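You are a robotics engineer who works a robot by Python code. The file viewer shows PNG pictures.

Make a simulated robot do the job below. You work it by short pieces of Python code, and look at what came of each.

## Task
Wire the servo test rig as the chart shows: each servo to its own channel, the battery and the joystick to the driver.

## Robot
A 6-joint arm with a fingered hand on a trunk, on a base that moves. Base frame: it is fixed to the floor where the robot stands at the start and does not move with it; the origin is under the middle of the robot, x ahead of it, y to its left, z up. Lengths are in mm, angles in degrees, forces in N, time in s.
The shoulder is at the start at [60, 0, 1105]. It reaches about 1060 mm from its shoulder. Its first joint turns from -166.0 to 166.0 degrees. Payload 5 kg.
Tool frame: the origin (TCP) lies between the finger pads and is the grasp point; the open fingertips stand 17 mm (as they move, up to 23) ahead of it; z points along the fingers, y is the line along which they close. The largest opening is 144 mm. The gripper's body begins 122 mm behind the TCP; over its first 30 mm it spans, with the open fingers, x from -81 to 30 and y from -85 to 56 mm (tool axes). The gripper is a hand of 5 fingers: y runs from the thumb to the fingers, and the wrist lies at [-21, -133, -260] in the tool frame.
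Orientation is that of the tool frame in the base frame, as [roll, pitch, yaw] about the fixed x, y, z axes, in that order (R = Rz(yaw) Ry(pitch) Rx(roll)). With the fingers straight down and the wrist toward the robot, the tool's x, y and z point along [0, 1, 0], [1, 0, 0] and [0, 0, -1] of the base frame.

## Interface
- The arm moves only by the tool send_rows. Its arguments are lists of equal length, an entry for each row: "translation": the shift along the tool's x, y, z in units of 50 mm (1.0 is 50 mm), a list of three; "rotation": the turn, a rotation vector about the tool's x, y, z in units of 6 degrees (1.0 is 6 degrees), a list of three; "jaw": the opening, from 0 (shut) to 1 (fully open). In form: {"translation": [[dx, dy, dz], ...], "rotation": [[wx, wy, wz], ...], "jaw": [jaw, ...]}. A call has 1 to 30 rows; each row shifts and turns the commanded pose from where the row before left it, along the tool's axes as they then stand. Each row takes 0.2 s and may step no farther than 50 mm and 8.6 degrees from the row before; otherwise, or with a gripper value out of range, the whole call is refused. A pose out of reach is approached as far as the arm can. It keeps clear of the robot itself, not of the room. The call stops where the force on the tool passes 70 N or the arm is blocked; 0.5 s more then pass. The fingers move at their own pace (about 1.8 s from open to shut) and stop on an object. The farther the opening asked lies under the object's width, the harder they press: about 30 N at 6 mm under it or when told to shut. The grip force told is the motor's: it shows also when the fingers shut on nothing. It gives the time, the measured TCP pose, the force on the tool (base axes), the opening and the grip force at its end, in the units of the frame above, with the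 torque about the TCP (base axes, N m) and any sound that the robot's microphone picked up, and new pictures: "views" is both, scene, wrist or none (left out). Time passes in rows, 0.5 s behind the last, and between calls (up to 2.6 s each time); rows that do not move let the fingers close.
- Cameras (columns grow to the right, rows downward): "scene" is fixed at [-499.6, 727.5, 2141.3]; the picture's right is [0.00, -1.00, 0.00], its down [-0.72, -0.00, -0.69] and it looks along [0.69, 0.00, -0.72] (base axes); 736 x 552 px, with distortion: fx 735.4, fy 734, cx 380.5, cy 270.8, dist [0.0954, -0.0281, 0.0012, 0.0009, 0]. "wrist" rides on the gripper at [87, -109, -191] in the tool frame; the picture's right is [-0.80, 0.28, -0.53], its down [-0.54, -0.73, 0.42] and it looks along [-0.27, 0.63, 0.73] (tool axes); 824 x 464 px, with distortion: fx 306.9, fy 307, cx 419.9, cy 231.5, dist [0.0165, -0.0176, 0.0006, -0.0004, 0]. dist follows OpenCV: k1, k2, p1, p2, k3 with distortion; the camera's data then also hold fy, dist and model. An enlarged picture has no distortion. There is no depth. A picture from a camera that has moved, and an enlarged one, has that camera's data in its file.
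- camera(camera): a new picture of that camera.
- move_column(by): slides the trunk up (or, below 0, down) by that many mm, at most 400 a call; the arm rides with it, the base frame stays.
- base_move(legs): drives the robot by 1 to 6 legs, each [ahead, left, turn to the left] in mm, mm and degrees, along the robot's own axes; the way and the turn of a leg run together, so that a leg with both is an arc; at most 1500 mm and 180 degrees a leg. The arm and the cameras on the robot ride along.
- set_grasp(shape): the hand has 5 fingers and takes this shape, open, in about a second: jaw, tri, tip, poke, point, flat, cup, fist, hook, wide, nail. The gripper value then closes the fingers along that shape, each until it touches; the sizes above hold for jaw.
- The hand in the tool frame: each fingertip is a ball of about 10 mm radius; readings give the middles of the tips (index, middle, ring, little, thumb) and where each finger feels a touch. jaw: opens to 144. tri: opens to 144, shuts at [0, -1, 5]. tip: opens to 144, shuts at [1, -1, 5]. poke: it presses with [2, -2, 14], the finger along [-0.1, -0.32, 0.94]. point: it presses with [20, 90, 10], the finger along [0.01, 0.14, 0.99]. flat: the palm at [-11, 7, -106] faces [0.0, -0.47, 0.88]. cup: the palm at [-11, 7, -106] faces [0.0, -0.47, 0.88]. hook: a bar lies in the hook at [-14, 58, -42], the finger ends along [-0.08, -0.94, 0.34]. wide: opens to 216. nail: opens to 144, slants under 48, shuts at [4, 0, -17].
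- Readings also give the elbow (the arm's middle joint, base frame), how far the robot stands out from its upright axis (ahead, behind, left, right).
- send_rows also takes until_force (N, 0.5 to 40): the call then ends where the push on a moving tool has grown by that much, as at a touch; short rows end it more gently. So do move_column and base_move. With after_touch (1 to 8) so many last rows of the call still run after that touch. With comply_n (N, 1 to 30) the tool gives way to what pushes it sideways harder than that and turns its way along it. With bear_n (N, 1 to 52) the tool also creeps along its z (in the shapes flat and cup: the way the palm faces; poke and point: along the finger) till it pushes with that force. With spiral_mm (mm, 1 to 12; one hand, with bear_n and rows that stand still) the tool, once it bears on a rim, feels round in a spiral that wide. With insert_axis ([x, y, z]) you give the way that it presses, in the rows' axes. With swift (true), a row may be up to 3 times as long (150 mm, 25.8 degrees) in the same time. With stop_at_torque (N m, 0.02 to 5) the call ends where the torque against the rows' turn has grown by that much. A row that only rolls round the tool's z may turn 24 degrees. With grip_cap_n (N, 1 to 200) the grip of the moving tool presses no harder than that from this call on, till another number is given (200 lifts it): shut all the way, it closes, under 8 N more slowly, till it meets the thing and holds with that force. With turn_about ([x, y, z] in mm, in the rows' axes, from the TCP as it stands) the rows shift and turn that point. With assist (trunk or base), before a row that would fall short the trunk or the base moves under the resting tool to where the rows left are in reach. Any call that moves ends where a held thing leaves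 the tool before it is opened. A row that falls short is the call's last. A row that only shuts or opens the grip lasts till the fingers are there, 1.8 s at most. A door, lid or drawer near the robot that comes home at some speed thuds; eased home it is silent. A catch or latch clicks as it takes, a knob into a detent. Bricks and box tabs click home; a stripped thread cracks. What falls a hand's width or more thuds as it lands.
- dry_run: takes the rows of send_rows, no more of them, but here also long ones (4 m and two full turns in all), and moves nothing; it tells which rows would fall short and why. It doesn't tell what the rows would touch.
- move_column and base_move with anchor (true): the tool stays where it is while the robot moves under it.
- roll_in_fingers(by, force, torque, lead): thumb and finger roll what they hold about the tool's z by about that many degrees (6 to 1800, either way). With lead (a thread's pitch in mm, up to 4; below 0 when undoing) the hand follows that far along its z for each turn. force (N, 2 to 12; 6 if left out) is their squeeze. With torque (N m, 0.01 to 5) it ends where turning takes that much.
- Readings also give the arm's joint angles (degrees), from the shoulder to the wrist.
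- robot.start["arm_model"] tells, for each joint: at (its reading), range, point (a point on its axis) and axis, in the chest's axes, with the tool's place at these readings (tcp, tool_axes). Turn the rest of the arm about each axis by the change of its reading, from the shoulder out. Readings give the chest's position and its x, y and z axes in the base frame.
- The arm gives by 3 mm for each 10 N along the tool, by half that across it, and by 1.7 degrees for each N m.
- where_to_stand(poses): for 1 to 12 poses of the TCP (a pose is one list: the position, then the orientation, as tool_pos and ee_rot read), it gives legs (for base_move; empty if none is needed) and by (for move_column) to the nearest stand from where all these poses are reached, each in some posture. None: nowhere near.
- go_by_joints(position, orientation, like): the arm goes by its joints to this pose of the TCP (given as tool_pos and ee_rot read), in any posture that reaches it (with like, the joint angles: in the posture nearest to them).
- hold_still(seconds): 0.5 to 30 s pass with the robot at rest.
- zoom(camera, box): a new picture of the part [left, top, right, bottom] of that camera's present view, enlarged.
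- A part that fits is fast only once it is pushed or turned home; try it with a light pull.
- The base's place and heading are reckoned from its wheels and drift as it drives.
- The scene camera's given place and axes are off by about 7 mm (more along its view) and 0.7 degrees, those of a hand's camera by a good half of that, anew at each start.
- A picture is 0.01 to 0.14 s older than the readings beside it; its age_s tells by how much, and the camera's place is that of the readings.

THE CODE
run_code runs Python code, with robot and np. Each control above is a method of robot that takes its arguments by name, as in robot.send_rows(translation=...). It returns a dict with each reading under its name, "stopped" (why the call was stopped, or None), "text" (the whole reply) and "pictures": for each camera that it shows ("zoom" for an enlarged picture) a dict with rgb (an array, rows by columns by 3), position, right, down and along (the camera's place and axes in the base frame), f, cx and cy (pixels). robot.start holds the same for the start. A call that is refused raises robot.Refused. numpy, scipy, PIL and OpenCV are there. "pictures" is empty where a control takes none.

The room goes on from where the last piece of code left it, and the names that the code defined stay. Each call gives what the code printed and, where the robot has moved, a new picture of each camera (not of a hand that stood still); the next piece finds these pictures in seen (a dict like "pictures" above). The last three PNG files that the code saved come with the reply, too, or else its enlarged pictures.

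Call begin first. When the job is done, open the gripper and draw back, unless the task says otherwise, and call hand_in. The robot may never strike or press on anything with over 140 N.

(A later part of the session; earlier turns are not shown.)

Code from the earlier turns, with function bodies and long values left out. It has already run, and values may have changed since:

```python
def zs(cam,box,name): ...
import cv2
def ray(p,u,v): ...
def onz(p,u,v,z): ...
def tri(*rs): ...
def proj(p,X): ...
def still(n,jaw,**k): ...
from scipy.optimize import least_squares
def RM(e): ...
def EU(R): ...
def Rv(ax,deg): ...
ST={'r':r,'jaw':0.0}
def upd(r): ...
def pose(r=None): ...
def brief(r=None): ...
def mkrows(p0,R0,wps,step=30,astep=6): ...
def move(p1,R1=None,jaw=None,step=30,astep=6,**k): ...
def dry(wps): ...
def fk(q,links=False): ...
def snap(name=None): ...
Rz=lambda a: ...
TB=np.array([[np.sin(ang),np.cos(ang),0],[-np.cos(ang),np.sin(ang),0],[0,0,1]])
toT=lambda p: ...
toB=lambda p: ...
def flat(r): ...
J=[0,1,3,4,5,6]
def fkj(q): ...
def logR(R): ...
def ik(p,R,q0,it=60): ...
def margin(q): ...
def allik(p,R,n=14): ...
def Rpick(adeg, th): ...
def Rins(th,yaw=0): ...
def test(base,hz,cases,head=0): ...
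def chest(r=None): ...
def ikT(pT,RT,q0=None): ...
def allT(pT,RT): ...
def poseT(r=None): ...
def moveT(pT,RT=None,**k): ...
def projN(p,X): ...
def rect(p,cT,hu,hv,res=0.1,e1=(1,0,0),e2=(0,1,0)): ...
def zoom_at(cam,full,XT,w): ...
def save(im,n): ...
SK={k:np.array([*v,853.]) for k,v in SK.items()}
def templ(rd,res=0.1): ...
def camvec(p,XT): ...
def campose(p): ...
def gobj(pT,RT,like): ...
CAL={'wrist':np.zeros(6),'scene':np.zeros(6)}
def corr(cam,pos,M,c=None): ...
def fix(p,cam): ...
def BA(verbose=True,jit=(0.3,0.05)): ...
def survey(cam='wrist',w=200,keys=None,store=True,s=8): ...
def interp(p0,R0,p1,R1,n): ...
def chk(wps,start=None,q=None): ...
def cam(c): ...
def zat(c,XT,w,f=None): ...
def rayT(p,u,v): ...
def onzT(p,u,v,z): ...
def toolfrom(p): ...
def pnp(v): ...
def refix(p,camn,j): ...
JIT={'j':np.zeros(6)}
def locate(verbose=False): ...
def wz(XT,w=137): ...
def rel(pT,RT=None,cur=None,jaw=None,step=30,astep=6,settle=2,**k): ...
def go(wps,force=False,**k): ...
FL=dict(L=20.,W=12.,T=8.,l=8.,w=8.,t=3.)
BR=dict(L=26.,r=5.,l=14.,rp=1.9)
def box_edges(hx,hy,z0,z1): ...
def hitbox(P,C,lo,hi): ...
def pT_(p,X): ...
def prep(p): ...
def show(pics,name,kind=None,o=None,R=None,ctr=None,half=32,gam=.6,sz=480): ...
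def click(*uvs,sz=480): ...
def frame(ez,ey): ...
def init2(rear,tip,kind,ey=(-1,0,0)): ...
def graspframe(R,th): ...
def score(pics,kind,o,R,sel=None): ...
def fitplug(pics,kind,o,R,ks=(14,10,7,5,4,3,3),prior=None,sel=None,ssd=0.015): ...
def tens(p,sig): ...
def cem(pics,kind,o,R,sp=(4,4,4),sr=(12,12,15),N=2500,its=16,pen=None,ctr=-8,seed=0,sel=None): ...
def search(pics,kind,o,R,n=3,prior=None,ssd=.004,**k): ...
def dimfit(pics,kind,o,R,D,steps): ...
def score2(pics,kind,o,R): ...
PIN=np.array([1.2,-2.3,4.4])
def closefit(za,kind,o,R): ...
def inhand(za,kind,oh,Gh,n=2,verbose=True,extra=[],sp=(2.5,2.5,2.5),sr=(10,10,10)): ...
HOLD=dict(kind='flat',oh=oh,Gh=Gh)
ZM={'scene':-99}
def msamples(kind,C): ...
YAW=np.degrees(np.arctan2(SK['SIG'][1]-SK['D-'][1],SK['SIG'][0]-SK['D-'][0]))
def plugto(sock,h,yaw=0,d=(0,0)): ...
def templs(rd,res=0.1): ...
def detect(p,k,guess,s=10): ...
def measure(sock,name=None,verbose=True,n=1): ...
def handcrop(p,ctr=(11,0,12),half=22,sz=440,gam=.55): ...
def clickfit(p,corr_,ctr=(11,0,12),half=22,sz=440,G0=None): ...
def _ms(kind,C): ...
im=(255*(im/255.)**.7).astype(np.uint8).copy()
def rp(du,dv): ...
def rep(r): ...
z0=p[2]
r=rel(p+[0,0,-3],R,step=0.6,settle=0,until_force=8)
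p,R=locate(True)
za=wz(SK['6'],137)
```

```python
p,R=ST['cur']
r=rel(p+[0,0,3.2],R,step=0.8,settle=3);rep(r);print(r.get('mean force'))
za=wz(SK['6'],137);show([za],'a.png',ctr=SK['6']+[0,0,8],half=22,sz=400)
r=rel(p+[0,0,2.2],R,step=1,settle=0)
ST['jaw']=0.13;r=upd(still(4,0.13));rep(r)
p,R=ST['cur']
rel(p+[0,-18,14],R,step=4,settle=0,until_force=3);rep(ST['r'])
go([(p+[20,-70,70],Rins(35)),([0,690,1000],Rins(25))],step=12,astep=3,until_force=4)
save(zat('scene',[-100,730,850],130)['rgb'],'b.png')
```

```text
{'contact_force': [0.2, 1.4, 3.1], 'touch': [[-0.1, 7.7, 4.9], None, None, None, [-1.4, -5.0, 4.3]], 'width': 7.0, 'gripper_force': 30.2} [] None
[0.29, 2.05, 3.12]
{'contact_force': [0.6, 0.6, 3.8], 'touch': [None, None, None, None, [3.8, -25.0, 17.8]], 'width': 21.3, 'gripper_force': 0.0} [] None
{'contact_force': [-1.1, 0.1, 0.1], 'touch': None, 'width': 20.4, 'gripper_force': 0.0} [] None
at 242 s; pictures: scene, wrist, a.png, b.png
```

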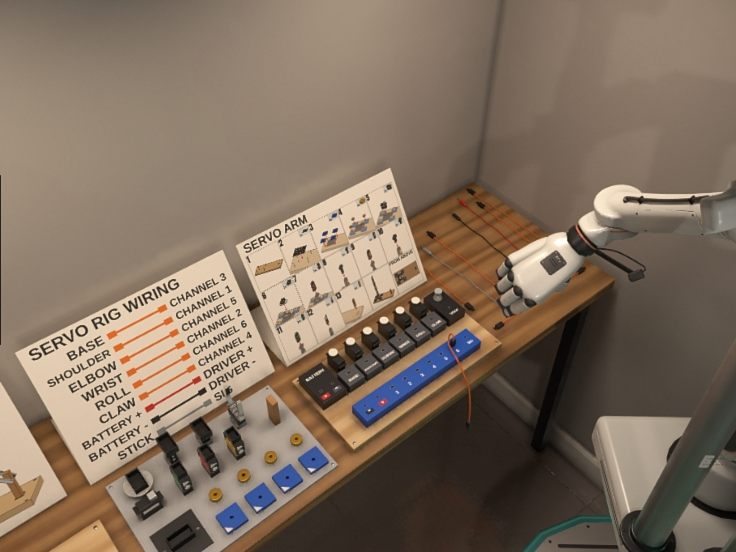

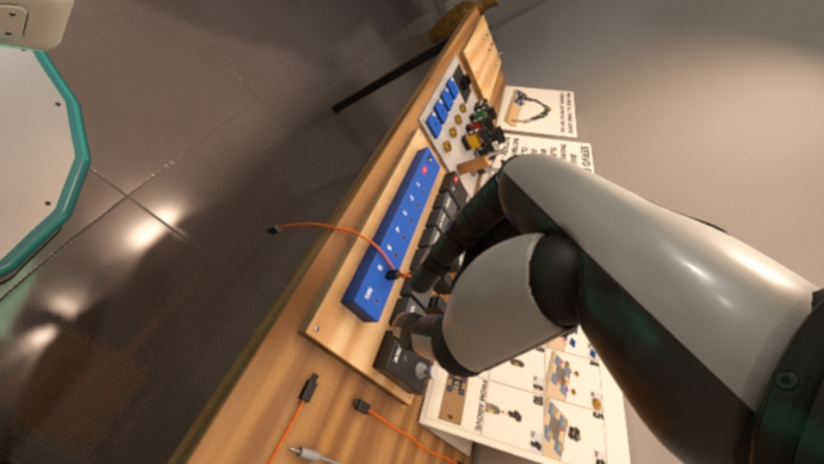

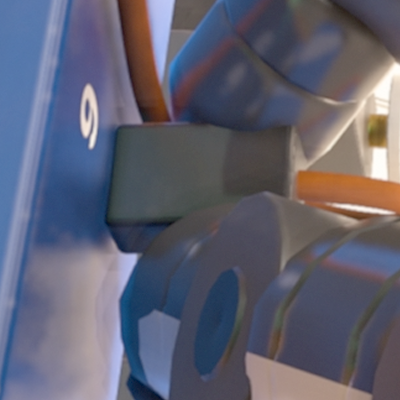

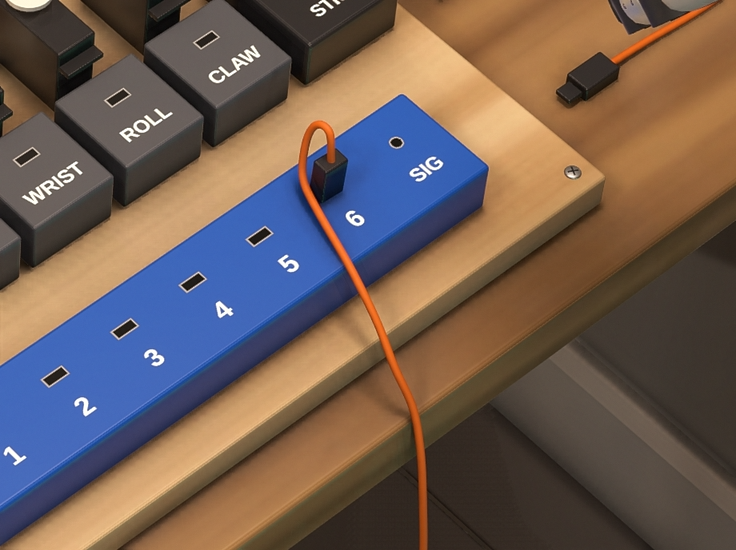

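```python
zb=zat('scene',[230,930,820],215);save(zb['rgb'],'a.png')
top=rect(zb,[215,930,825],190,250,0.5);save(top,'b.png')
zc=zat('scene',[-130,670,760],90);save(zc['rgb'],'c.png')
cases=[('hang',[-135,665,755],Rins(45)),('look',[-125,625,790],Rins(45)),('look2',[-125,640,800],Rins(30)),('hangSIG',[-60,665,790],Rins(45)),('o3N',[47,845,816],Rins(0)),('blackN',[235,845,816],Rins(0)),('redN',[283,875,816],Rins(0,-20)),('redNflip',[283,875,816],Rins(0,180)),('o5N',[333,803,816],Rins(0,180)),('o6N',[358,861,816],Rins(0,180)),('B+',[-389,850,885],Rins(45))]
for base,hz in [((0,170),1180),((0,110),1105)]:
    print(base,hz);test(base,hz,cases)
```

```text
(0, 170) 1180
   hang [[-48, 52, 136, -15, -73, -44], [-48, 52, 136, 124, 73, 95]]
   look [[-47, 46, 145, -14, -76, -45], [-47, 46, 145, 123, 76, 92]]
   look2 [[-45, 36, 139, -41, -50, -25], [-45, 36, 139, 112, 50, 128]]
   hangSIG [[-32, 45, 140, -32, -69, -45], [-32, 45, 140, 110, 69, 97]]
   o3N [[-27, 62, 69, -118, -76, 76], [-27, 62, 69, 19, 76, -147]]
   blackN [[-13, 74, 45, -117, -98, 82], [-13, 74, 45, 3, 98, -158]]
   redN [[-9, 76, 40, -116, -89, 92], [-9, 76, 40, 11, 89, -141]]
   redNflip [[-30, 59, 75, 147, -60, -50], [-30, 59, 75, -66, 60, 98]]
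   o5N [[-24, 51, 90, 136, -51, -48], [-24, 51, 90, -71, 51, 106]]
   o6N [[-23, 59, 74, 144, -56, -56], [-23, 59, 74, -66, 56, 94]]
   B+ [[-72, 46, 99, -25, -26, -31], [-72, 46, 99, 141, 26, 136]]
(0, 110) 1105
   hang [[-46, 39, 134, -28, -59, -37], [-46, 39, 134, 121, 59, 111]]
   look [[-45, 30, 143, -29, -59, -37], [-45, 30, 143, 120, 59, 111]]
   look2 [[-44, 26, 133, -62, -42, -5], [-44, 26, 133, 96, 42, 153]]
   hangSIG [[-34, 32, 136, -45, -57, -32], [-34, 32, 136, 105, 57, 118]]
   o3N [[-28, 65, 50, -116, -91, 93], [-28, 65, 50, 10, 91, -141]]
   blackN []
   redN []
   redNflip [[-30, 61, 58, 158, -73, -58], [-30, 61, 58, -63, 73, 82]]
   o5N [[-25, 51, 77, 149, -61, -58], [-25, 51, 77, -64, 61, 89]]
   o6N [[-24, 62, 57, 156, -69, -64], [-24, 62, 57, -62, 69, 78]]
   B+ [[-69, 44, 89, -60, -18, 0], [-69, 44, 89, 110, 18, 170]]
at 242 s; pictures: a.png, b.png, c.png
```

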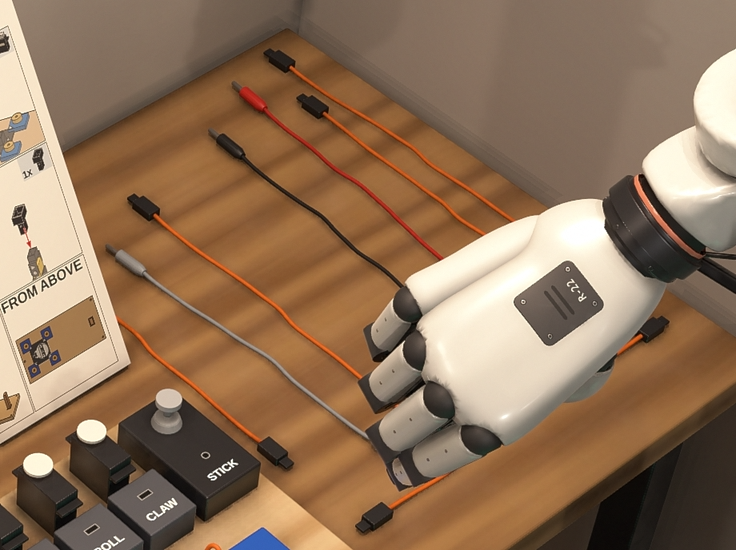

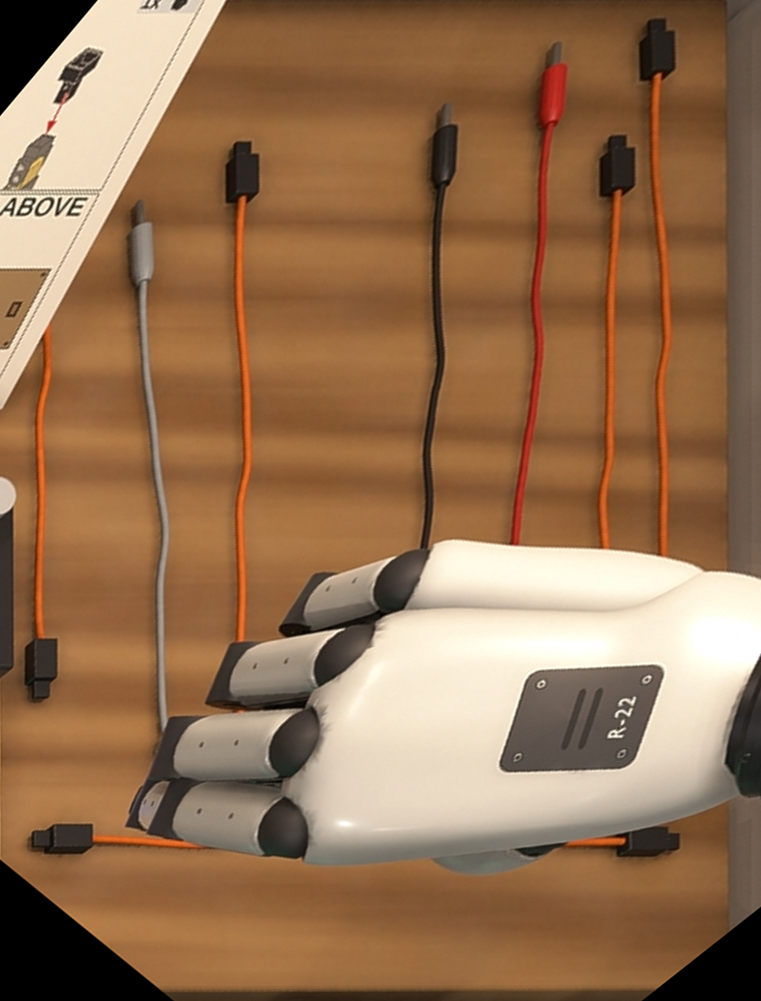

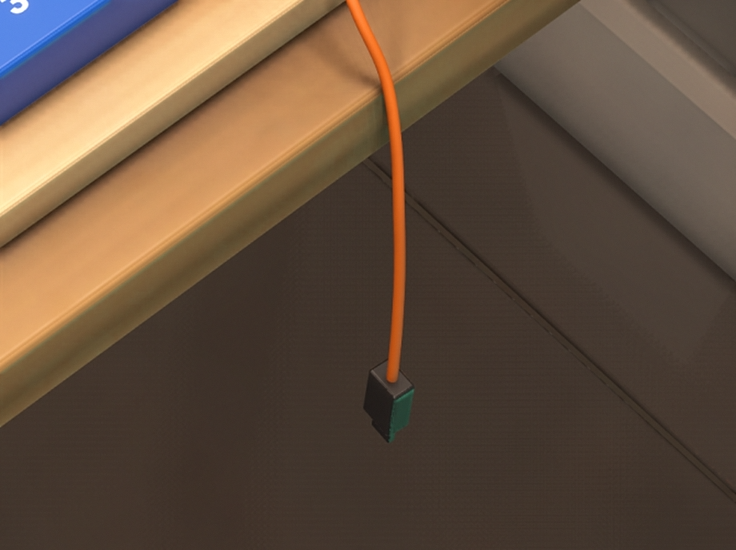

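```python
print(ST['r']['trunk travel left (down, up)'])
r=upd(robot.move_column(by=65));brief();print(r['chest position'],r['trunk travel left (down, up)']);ST['cur']=None
print(go([([-80,640,930],Rins(25)),([-105,615,830],Rins(28))],step=20,astep=4))
upd(robot.hold_still(seconds=0.5));locate(True)
zb=zat('scene',[-130,670,740],60)
o_,d_=rayT(zc,390,405);g=o_+d_*(665-o_[1])/d_[1];print(g)
za=wz(g,200);zb=zat('scene',g,60)
show([za,zb],'a.png',ctr=g,half=45)
```

```text
[-514.0, 76.0]
t 243.6 pos [532.7, 437.6, 1059.8] rot [-179.9, 24.7, -140.5] F [-0.6, 0.2, -0.1] w 20.4 g 0.1 q [-24.9, 0.2, 0.0, 127.0, -108.2, -64.2, 50.7] stop None
[133.6, 113.6, 1169.5] [-579.0, 11.0]
{'ok': True, 'margin': 2, 'jump': 8, 'err': np.float64(0.0), 'umax': 123, 'q6min': 44, 'q': array([-41.,  26.,   0., 145., -52., -48., -18.])}
locate 3 [-104.74  614.01  832.77] reading [-105.29  615.13  831.7 ]
[-118.18  665.    693.14]
at 248 s; pictures: scene, wrist, a.png
```

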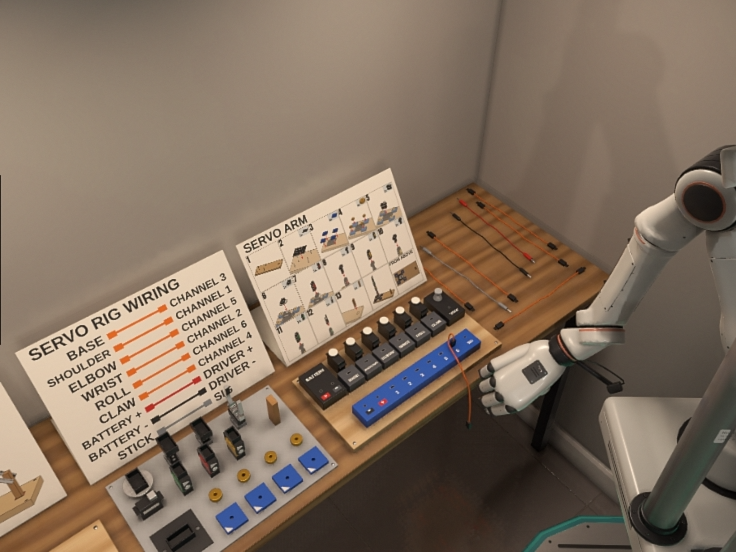

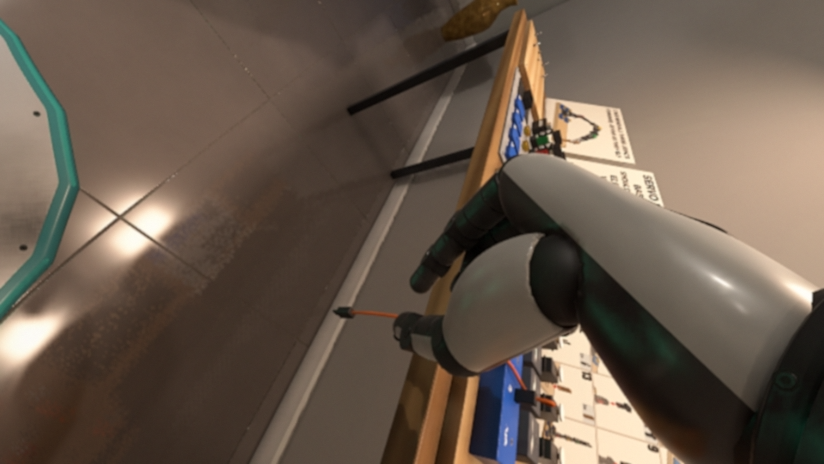

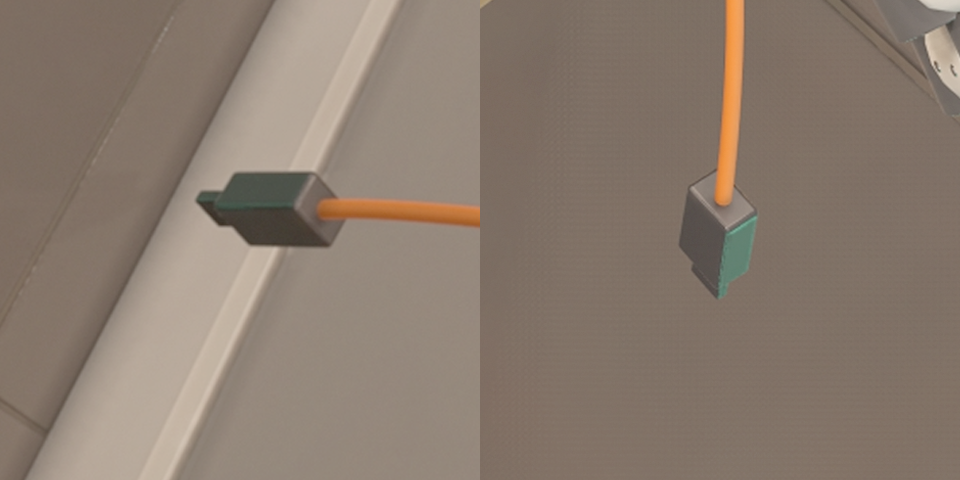

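```python
FT=dict(L=19.5,W=8.,T=11.9,l=8.1,w=2.9,t=7.8)
KD={'flat':FL,'thin':FT,'barrel':BR}
def _ms(kind,C):
    P=[];D=[];f=KD[kind]
    if kind!='barrel':
        for E,skip in((box_edges(f['T']/2-.25,f['W']/2-.25,-f['L']+.25,-.25),False),(box_edges(f['t']/2-.2,f['w']/2-.2,0,f['l']-.2),True)):
            for a,b,n1,n2 in E:
                if skip and n2[2]<0: continue
                if n1@(C-a)<0 and n2@(C-a)<0: continue
                L=np.linalg.norm(b-a)
                for t in np.linspace(.12,.88,max(2,int(L/(.6 if skip else 1.0)))): P.append(a+(b-a)*t);D.append((b-a)/L)
        P=np.array(P);D=np.array(D);hb=np.array([f['T']/2-.42,f['W']/2-.42]);ht=np.array([f['t']/2-.36,f['w']/2-.36])
        m=hitbox(P,C,np.r_[-hb,-19.],np.r_[hb,-.4])|hitbox(P,C,np.r_[-ht,0],np.r_[ht,7.6])
        if ZM.get('held'): m|=((P[:,1]<-f['W']/2+1)&(P[:,2]<-7))|((P[:,2]<-18.9)&(P[:,0]<f['T']/2-.3))|((P[:,0]<-3)&(P[:,2]<-2))
        return P[~m],D[~m]
    h=np.array([C[0],C[1],0]);h/=np.linalg.norm(h);s=np.array([-h[1],h[0],0]);ez=np.array([0,0,1.])
    for r,z0,z1 in((f['r'],-f['L']+1,-1),(f['rp'],.5,f['l']-1.2)):
        for sg in(-1,1):
            for z in np.arange(z0,z1,1.): P.append(sg*r*s+z*ez);D.append(ez)
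    for r,z,nz in((f['r']-.2,0,1),(f['rp']-.4,f['l']-.3,1)):
        for a in np.arange(0,6.28,.7/r):
            n=np.cos(a)*h+np.sin(a)*s
            if np.cos(a)>0 or nz*(C[2]-z)>0: P.append(r*n+z*ez);D.append(np.cross(ez,n))
    P=np.array(P);D=np.array(D)
    m=hitbox(P,C,np.array([-3.2,-3.2,-f['L']+.4]),np.array([3.2,3.2,-.4]))
    if ZM.get('held'): m|=(P[:,1]<0)&(P[:,2]<-10)
    return P[~m],D[~m]
def inhand(za,kind,oh,Gh,n=2,verbose=True,extra=[],sp=(2.5,2.5,2.5),sr=(10,10,10)):
    pt,Rt=toolfrom(za);ZM['held']=True
    tc=ST['r'].get('touch');mid=(np.array(tc[0])+np.array(tc[4]))/2 if tc and tc[0] and tc[4] else PIN
    m=pt+Rt@mid;dz=KD[kind]['L']-5
    def prior(oo,Rr):
        d=Rr.T@(m-oo);a=Rr.T@Rt[:,1]
        return np.r_[d[1]/.5,d[0]/(3 if kind!='barrel' else 1),(d[2]+dz)/5,np.degrees(a[0])/(15 if kind!='barrel' else .3),np.degrees(a[2])/20]
    pen=lambda os,Rs:(np.einsum('ni,ni->n',m-os,Rs[:,:,1])/1.)**2
    o,R,s=search([za]+extra,kind,pt+Rt@oh,Rt@Gh,n=n,prior=prior,pen=pen,sp=sp,sr=sr,ssd=.006)
    oh,Gh=Rt.T@(o-pt),Rt.T@R;ZM['held']=False;ST['score']=s
    if verbose: print('score %.2f scale %.3f'%(s,ST['S']),'shoulder',oh,'axis',Gh[:,2],'theta',np.degrees(np.arctan2(Gh[0,2],Gh[2,2])).round(1),'ey',Gh[:,1],'pinch in plug',Gh.T@(mid-oh))
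    return oh,Gh,o,R
def plugto(sock,h,yaw=None,d=(0,0)):
    yaw=HOLD.get('yaw',0) if yaw is None else yaw
    Rp=Rz(YAW+yaw)@frame([0,0,-1],[-1,0,0]);Rt=Rp@HOLD['Gh'].T
    return SK[sock]+[d[0],d[1],h+KD[HOLD['kind']]['l']]-Rt@HOLD['oh'],Rt
def measure(sock,name=None,verbose=True,n=1):
    p,R=locate()
    o=p+R@HOLD['oh'];za=wz(o+[0,0,-6],137)
    oh,Gh,o1,R1=inhand(za,HOLD['kind'],HOLD['oh'],HOLD['Gh'],sp=(1,1,1),sr=(4,4,4),n=n,verbose=verbose)
    HOLD.update(oh=oh,Gh=Gh)
    print('  n',JIT['n'],'tip-socket',o1+KD[HOLD['kind']]['l']*R1[:,2]-SK[sock],'axis',R1[:,2],'twist %.1f'%np.degrees(np.arctan2(-R1[1,1],-R1[0,1])))
    if name: ZM['held']=True;show([za],name,HOLD['kind'],o1,R1,ctr=o1+[0,0,-4],half=32);ZM['held']=False
    return o1,R1
ZM['held']=False
o,R=init2([(322,208),(723,203)],[(208,208),(708,285)],'flat')
o,R,s=search([za,zb],'thin',o,frame(R[:,2],[-1,0,0]),sp=(1.5,1.5,1.5),sr=(4,4,20),n=2);print(o,s,'\n',R)
show([za,zb],'a.png','thin',o,R,half=25)
for k in ['ROLL','ELBOW','CLAW','BASE']: print(k,[np.round(q[J]).tolist() for q in allT(SK[k]+[0,0,30],Rins(45,-90))],[np.round(q[J]).tolist() for q in allT(SK[k]+[0,0,30],Rins(45,90))])
zs_=zat('scene',[-100,880,870],100);save(zs_['rgb'],'b.png')
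```

```text
rear [-122.76  662.15  712.77] [0.22, 0.22] tip [-122.55  662.39  684.98] [0.41, 0.41] len 27.792932965184228
[-122.62  662.34  693.71] 0.9867469072341919 
 [[-0.11 -0.99  0.  ]
 [-0.99  0.11 -0.01]
 [ 0.01 -0.   -1.  ]]
ROLL [[-73.0, 49.0, 89.0, -92.0, 67.0, 52.0], [-73.0, 49.0, 89.0, 125.0, -67.0, -92.0]] [[-39.0, 86.0, 17.0, -70.0, -161.0, 60.0], [-39.0, 86.0, 17.0, -32.0, 161.0, 98.0]]
ELBOW [[-80.0, 57.0, 74.0, -87.0, 76.0, 43.0], [-80.0, 57.0, 74.0, 136.0, -76.0, -95.0]] []
CLAW [[-69.0, 46.0, 95.0, 119.0, -63.0, -91.0], [-69.0, 46.0, 95.0, -95.0, 63.0, 55.0]] []
BASE [[-86.0, 69.0, 51.0, 146.0, -87.0, -99.0], [-86.0, 69.0, 51.0, -85.0, 87.0, 30.0]] []
at 248 s; pictures: a.png, b.png
```

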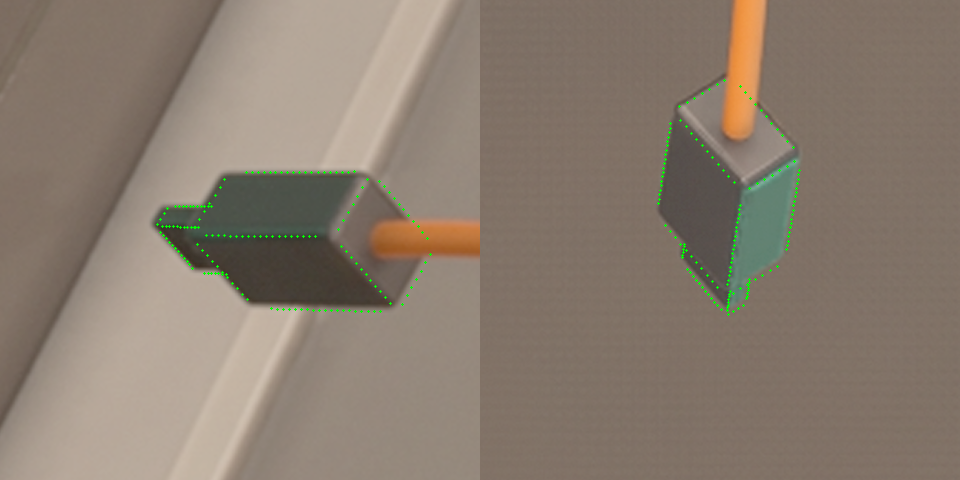

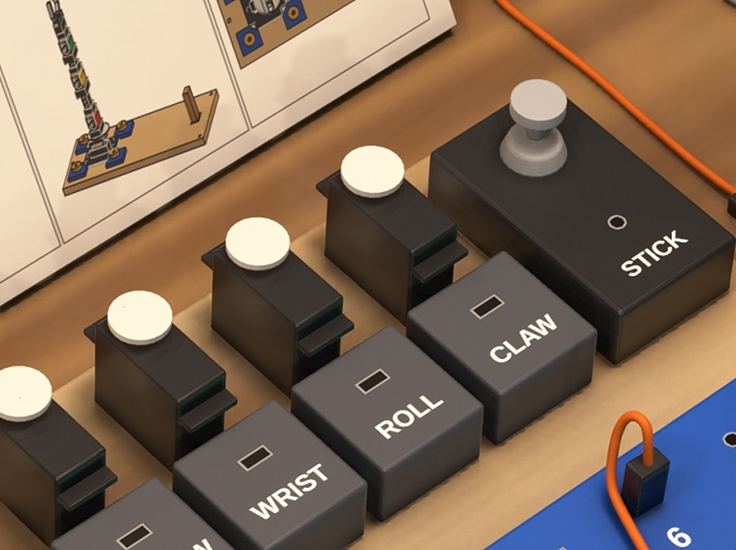

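```python
def onu(p,uv,u): o_,d_=rayT(p,*uv);return o_+d_*(u-o_[0])/d_[0]
print('horn',onu(zs_,(257,241),-124.7),'servo front top',onu(zs_,(318,309),-124.7),'joy',onu(zs_,(538,97),-21))
PIN=np.array([1.0,-0.5,4.5])
def grasp_hang(kind,o,R,th=45,dz=None,jaw=0.15,name='a.png',back=28):
    dz=dz or KD[kind]['L']-4.5
    Rg,G=graspframe(R,th);pg=o-dz*R[:,2]-Rg@PIN
    go([(pg+back*R[:,0],Rg)],jaw=jaw,step=15,astep=4)
    go([(pg,Rg)],step=5,settle=3,until_force=3)
    JIT['j']=np.zeros(6);za=wz(o,137);pt,Rt=toolfrom(za)
    o2,R2,s=closefit(za,kind,o,R);d=R2.T@(pt+Rt@PIN-o2);print('pinch point in plug frame',d,'score %.2f scale %.3f'%(s,ST['S']))
    show([za],name,kind,o2,R2,half=25,sz=400)
    if s<0.8 or np.linalg.norm(d-[0,0,-dz])>5: raise RuntimeError('check the plug')
    rel(o2-dz*R2[:,2]-Rt@PIN,Rt,cur=(pt,Rt),settle=3)
    HOLD.update(kind=kind,oh=PIN+dz*G[:,2],Gh=G)
def pinch(caps=(1.5,5,12,22),name='b.png'):
    ST['jaw']=0
    for cap in caps:
        r=upd(still(3,0,grip_cap_n=cap));print(cap,r['width'],r['gripper_force'],r.get('touch'))
    p,R=poseT();za=wz(p+R@HOLD['oh'],137)
    oh,Gh,o3,R3=inhand(za,HOLD['kind'],HOLD['oh'],HOLD['Gh'],sp=(1.5,1.5,1.5),sr=(7,7,7));HOLD.update(oh=oh,Gh=Gh)
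    ZM['held']=True;show([za],name,HOLD['kind'],o3,R3,half=25,sz=400);ZM['held']=False;ST['cur']=toolfrom(za)
Rg,G=graspframe(R,47);pg=o-15*R[:,2]-Rg@PIN
print(chk([(pg+28*R[:,0],Rg),(pg,Rg)]),dry([(toB(pg+28*R[:,0]),TB@Rg),(toB(pg),TB@Rg)])[:300])
for wps in [[([-125,630,760],Rins(47)),([-125,635,850],Rins(30)),([-120,690,960],Rins(35)),([-110,740,1040],Rins(45)),([-110,760,1050],Rins(65,-45)),([-110,780,1050],Rins(55,-90)),([-125,851,920],Rins(47,-90))]]:
    q0,_=ikT(pg,Rg)
    for i in range(len(wps)): print(i,chk(wps[:i+1],start=(pg,Rg),q=q0))
```

```text
horn [-124.7   906.51  881.63] servo front top [-124.7   877.33  875.58] joy [-21.   890.87 890.21]
{'ok': True, 'margin': 1, 'jump': 12, 'err': np.float64(0.0001), 'umax': 25, 'q6min': 52, 'q': array([-50.,  60.,   0., 135.,  -1., -83., -44.])} would fall short: row 1, 2 (row 1: the arm would meet the robot's body; short by 94.0 mm and 15.0 degrees; the last pose is in reach with the trunk moved by -450.0 mm; with assist the robot looks for a place from which the rows are in reach)
fingertips at the last pose, as now bent (base frame): [[4
0 {'ok': True, 'margin': 4, 'jump': 5, 'err': np.float64(0.0), 'umax': 8, 'q6min': 81, 'q': array([-46.,  51.,   0., 143., -11., -81., -47.])}
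1 {'ok': True, 'margin': 1, 'jump': 13, 'err': np.float64(0.0), 'umax': 20, 'q6min': 46, 'q': array([-45.,  24.,   0., 144., -50., -46., -17.])}
2 {'ok': True, 'margin': 1, 'jump': 13, 'err': np.float64(0.0), 'umax': 30, 'q6min': 41, 'q': array([-43.,   8.,   0., 140., -71., -41.,   5.])}
3 {'ok': True, 'margin': 1, 'jump': 13, 'err': np.float64(0.0), 'umax': 35, 'q6min': 41, 'q': array([-42.,   2.,   0., 137., -72., -42.,   4.])}
4 {'ok': True, 'margin': 1, 'jump': 18, 'err': np.float64(0.0001), 'umax': 35, 'q6min': 27, 'q': array([-76.,  11.,   0., 137.,  72., -58., -86.])}
5 {'ok': True, 'margin': 1, 'jump': 18, 'err': np.float64(0.0001), 'umax': 35, 'q6min': 27, 'q': array([-79.,  30.,   0., 100., 133., -83., -97.])}
6 {'ok': True, 'margin': 1, 'jump': 18, 'err': np.float64(0.0001), 'umax': 35, 'q6min': 27, 'q': array([-74.,  47.,   0.,  89., 127., -70., -94.])}
at 248 s; pictures: scene, wrist
```

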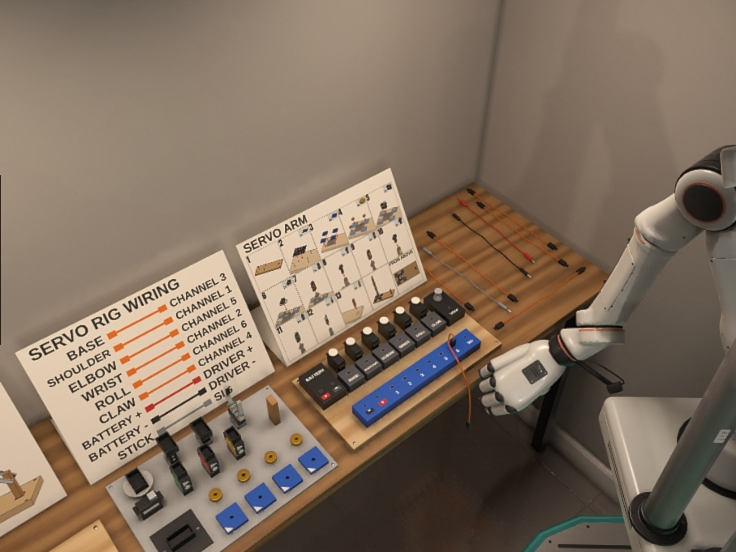

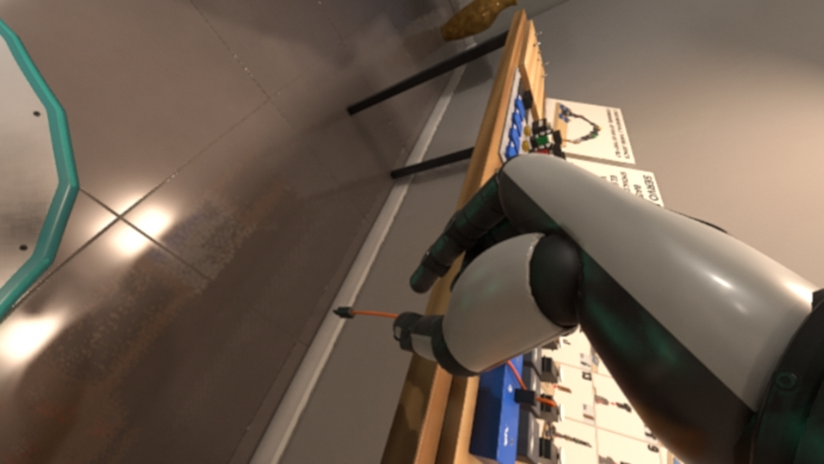

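```python
DR={'R':np.eye(3),'t':np.zeros(3)}
def pose(r=None):
    r=r or ST['r']; return DR['R']@np.array(r['tool_pos'],float)+DR['t'],DR['R']@RM(r['ee_rot'])
def chest(r=None):
    r=r or ST['r'];return DR['R']@np.array(r['chest position'],float)+DR['t'],DR['R']@np.array(r['chest axes'],float).T
def fix(p,cam):
    pos,M=campose(p)
    if cam=='wrist': pos,M=DR['R']@pos+DR['t'],DR['R']@M
    q=dict(p);q['raw']=(pos,M);pos,M=corr(cam,pos,M)
    q['position']=pos;q['right'],q['down'],q['along']=M.T;return q
def reloc(s=14):
    v=survey(store=False,s=s,w=240)
    if len(v['obs'])<5: print('reloc: too few');return False
    c0=v['pose'][0]
    def D(x): Rd=Rz(x[2]);return Rd,c0-Rd@c0+[x[0],x[1],0]
    def res(x):
        Rd,td=D(x);pos,M=corr('wrist',Rd@v['pose'][0]+td,Rd@v['pose'][1],CAL['wrist']+x[3:]);e=[]
        for k,o in v['obs'].items():
            d=M.T@(toB(SK[k])-pos);e+=list((d[:2]/d[2]-o[0])*d[2]/0.07)
        return np.r_[e,x[:2]/4,x[2]/.4,x[3:6]/.8,x[6:]/.1]
    x=least_squares(res,np.zeros(9),loss='cauchy',f_scale=3).x;Rd,td=D(x)
    DR['R'],DR['t']=Rd@DR['R'],Rd@DR['t']+td;print('reloc',x[:3],'inliers',int((np.abs(res(x)[:-9])<4).sum()/2),'of',len(v['obs']));ST['cur']=None
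    return True
def baseT():
    x,y,h=ST['r']['robot x, y, heading'];return toT(DR['R']@[x,y,0]+DR['t'])[:2]
def drive(u,v):
    h=ST['r']['robot x, y, heading'][2];d=Rz(-h)@DR['R'].T@toB([*(np.array([u,v])-baseT()),0])
    r=upd(robot.base_move(legs=[[float(d[0]),float(d[1]),0]]));ST['cur']=None;print('base',baseT(),r['stopped'])
    if r['stopped']: raise RuntimeError('base stopped')
cases=[('hang6',[-122,640,708],Rins(47)),('hangD-',[-370,640,730],Rins(47)),('SIG',[-55,764,885],Rins(47)),('D-',[-341,764,885],Rins(47)),('STICK',[-21,851,885],Rins(47)),('CLAW L',[-77,851,885],Rins(47,-90)),('BASE L',[-316,851,885],Rins(47,-90)),('B+ L',[-389,851,885],Rins(47,-45))]
test((-150,50),1140,cases)
go([([-80,700,980],Rins(25))],step=25)
drive(-150,50);reloc();brief();print(poseT()[0])
```

```text
hang6 [[-21, 56, 119, -50, -64, -38], [-21, 56, 119, 95, 64, 107]]
   hangD- [[-58, 52, 121, -13, -60, -41], [-58, 52, 121, 135, 60, 107]]
   SIG [[-18, 40, 105, -78, -59, -1], [-18, 40, 105, 70, 59, 148]]
   D- [[-51, 37, 110, -50, -39, -16], [-51, 37, 110, 110, 39, 144]]
   STICK [[-18, 51, 83, -86, -61, 13], [-18, 51, 83, 62, 61, 160]]
   CLAW L [[-52, 53, 79, 112, -53, -108], [-52, 53, 79, -96, 53, 44]]
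   BASE L [[-71, 70, 47, 137, -76, -113], [-71, 70, 47, -86, 76, 24]]
   B+ L [[-69, 50, 84, 81, -29, -109], [-69, 50, 84, -114, 29, 57]]
base [-150.98   53.62] None
6 offset [-2.13 -2.77] sd [0.09 0.09]
reloc [ 3.81 -0.41  0.08] inliers 6 of 6
t 252.1 pos [305.1, 542.4, 978.8] rot [179.9, 25.0, -140.6] F [0.6, 0.5, 0.7] w 20.3 g 0.2 q [-36.5, 9.0, 0.0, 131.0, -97.8, -48.2, 35.5] stop None
[-222.97  582.57  978.8 ]
at 252 s; pictures: scene, wrist, 591_zoom.png, 592_zoom.png, 593_zoom.png
```

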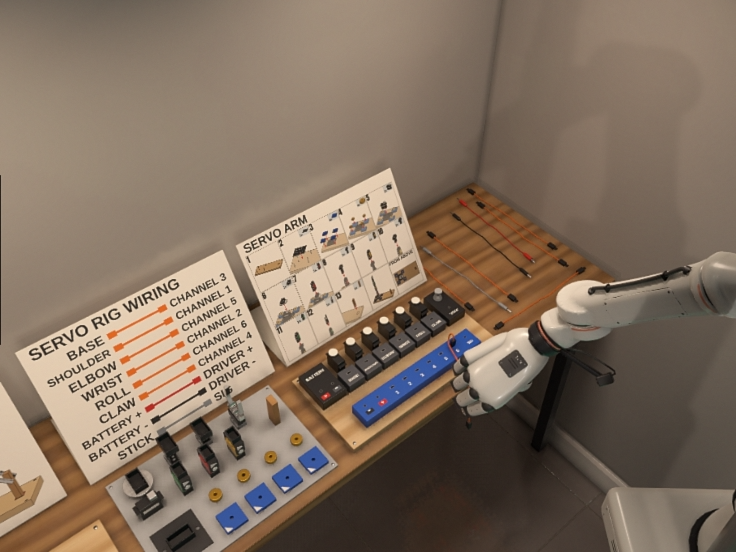

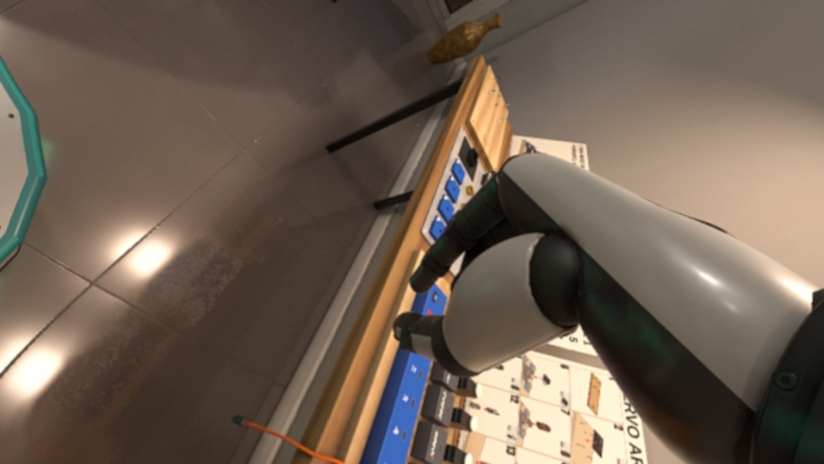

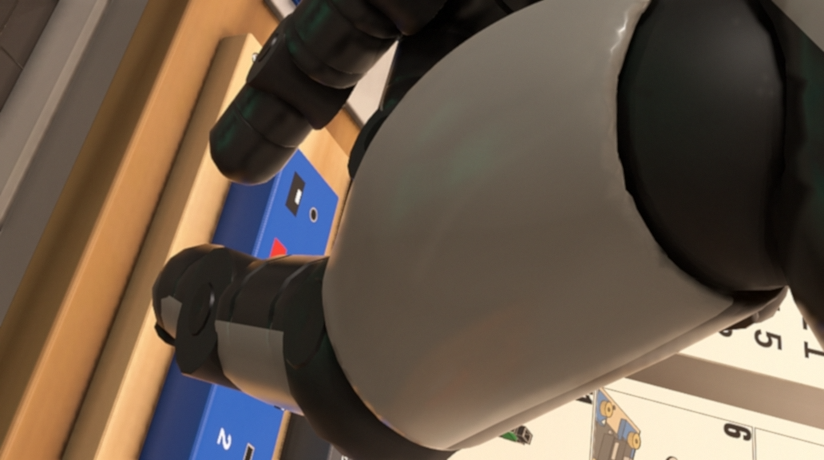

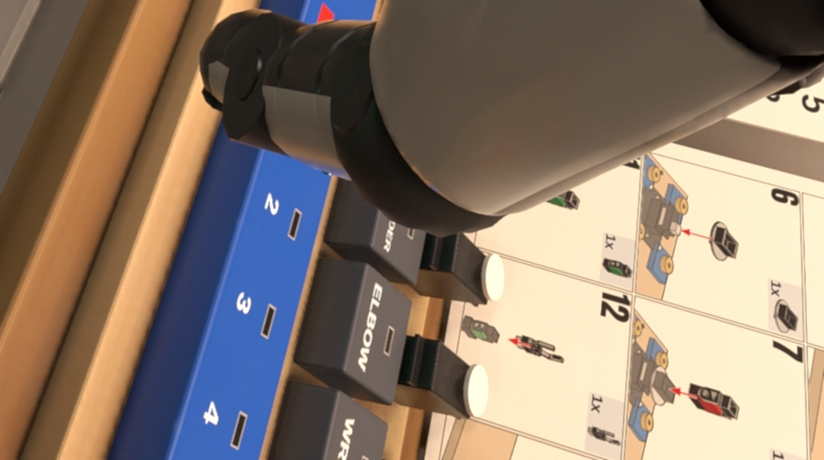

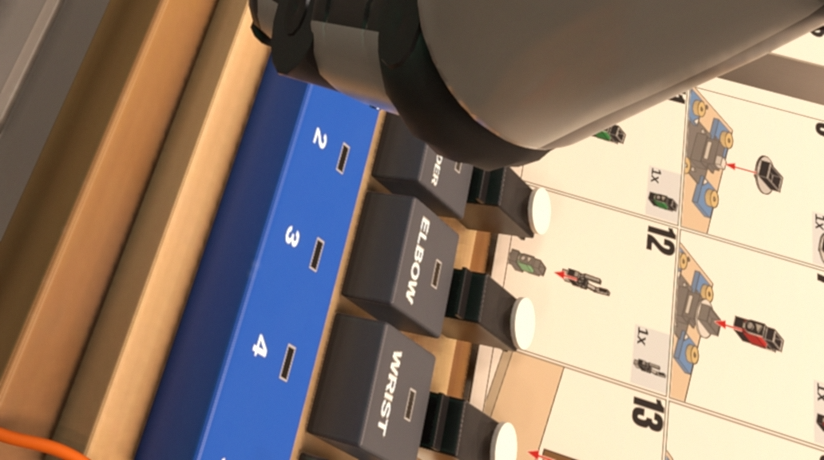

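```python
def go(wps,force=False,**k):
    st=ST.get('cur') or poseT()
    c=chk(wps,start=st)
    T,W=mkrows(*st,wps,150,25);t=robot.dry_run(translation=T[:30],rotation=W[:30],jaw=[ST['jaw']]*len(T[:30]))['text']
    if not((c['ok'] and 'every row' in t) or force): print('NOT MOVED',c,t[:300]);raise RuntimeError('path check')
    for p,R in wps:
        r=rel(p,R,**k)
        if r['stopped']: raise RuntimeError('stopped '+r['stopped'])
    return c
def look_hang(kind,o,R,name='c.png',sp=(3,3,3),sr=(5,5,12),n=2,move=True):
    if move: go([(o+[12,-45,60],Rins(42))],step=20,astep=4,jaw=0.15)
    upd(robot.hold_still(seconds=0.5));locate()
    c=o-8*R[:,2];za=wz(c,137);zb=zat('scene',c,60);ZM['held']=False
    o,R,s=search([za,zb],kind,o,R,sp=sp,sr=sr,n=n);ST['cur']=toolfrom(za)
    print('hang',o,'score %.2f'%s,'each',[round(score([z],kind,o,R),2) for z in (za,zb)],'axis',R[:,2],'yaw %.1f'%np.degrees(np.arctan2(-R[1,1],-R[0,1])))
    show([za,zb],name,kind,o,R,half=28,sz=400)
    return o,R,s
go([([-110,600,900],Rins(30))],step=25)
o,R,s=look_hang('thin',o,R)
if s>.85: grasp_hang('thin',o,R,th=47,jaw=0.13);pinch()
```

```text
hang [-121.2   663.7   692.16] score 0.98 each [0.99, 0.98] axis [ 0.   -0.01 -1.  ] yaw -5.3
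pinch point in plug frame [ -1.29   0.74 -15.73] score 0.99 scale 1.001
1.5 6.1 1.1 [[0.6, 4.6, 5.8], None, None, None, [0.1, -3.8, 4.0]]
5 6.2 4.4 [[0.9, 4.8, 4.6], None, None, None, [1.7, -4.4, 3.7]]
12 4.9 12.2 [[0.6, 5.4, 5.2], None, None, None, [0.1, -3.3, 4.4]]
22 3.7 21.7 [[1.4, 4.9, 4.4], None, None, None, [0.1, -2.8, 4.2]]
score 0.95 scale 1.000 shoulder [ 9.96 -2.31 16.94] axis [ 0.65 -0.22  0.73] theta 41.5 ey [0.23 0.97 0.08] pinch in plug [  1.49   0.11 -15.93]
at 265 s; pictures: scene, wrist, c.png, a.png, b.png
```

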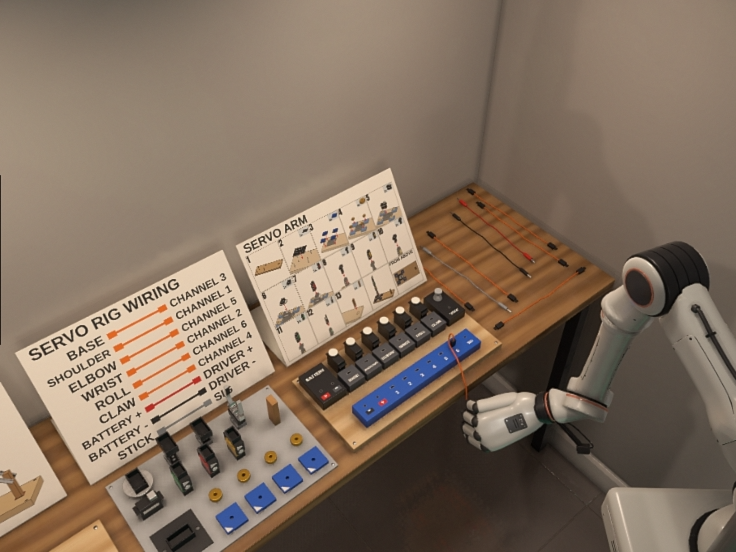

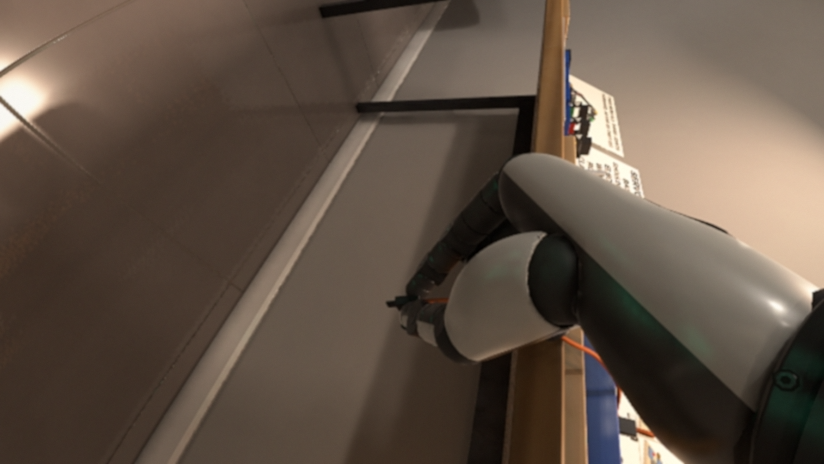

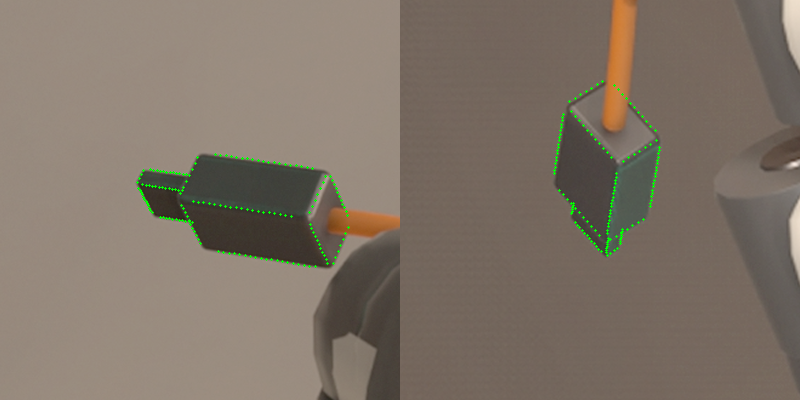

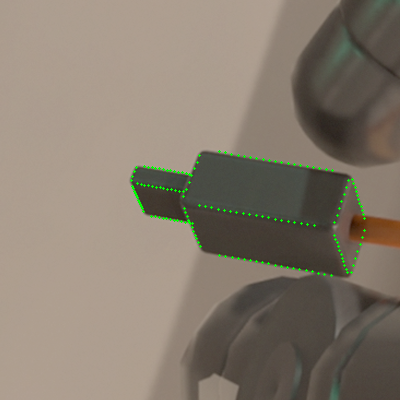

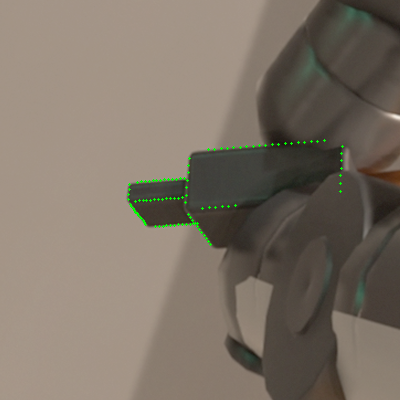

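```python
wps=[([-123,635,740],Rins(45)),([-123,630,850],Rins(32)),([-115,680,970],Rins(35)),([-105,740,1060],Rins(45))]
print(go(wps,step=12,astep=3,settle=0,until_force=4));rep(ST['r'])
save(zat('scene',[-100,750,950],130)['rgb'],'a.png')
wps=[([-105,755,1070],Rins(65,-45)),([-110,780,1060],Rins(55,-90))]
print(go(wps,step=12,astep=3,settle=0));upd(still(2,0));rep(ST['r'])
save(zat('scene',[-100,780,950],130)['rgb'],'b.png')
```

```text
{'ok': True, 'margin': 23, 'jump': 9, 'err': np.float64(0.0001), 'umax': 28, 'q6min': 51, 'q': array([-23.,  18.,   0., 112., -89., -58.,  20.])}
{'contact_force': [-0.5, 0.8, -1.1], 'touch': [[-0.8, 4.5, 5.4], None, None, None, [0.1, -2.8, 3.9]], 'width': 3.5, 'gripper_force': 22.3} [] None
{'ok': True, 'margin': 17, 'jump': 16, 'err': np.float64(0.0001), 'umax': 15, 'q6min': 29, 'q': array([ -60.,   34.,    0.,   93.,  120.,  -67., -111.])}
{'contact_force': [0.1, 0.2, -0.1], 'touch': [[1.1, 5.0, 5.6], None, None, None, [-0.7, -3.0, 3.4]], 'width': 3.5, 'gripper_force': 21.6} [] None
at 290 s; pictures: scene, wrist, a.png, b.png
```

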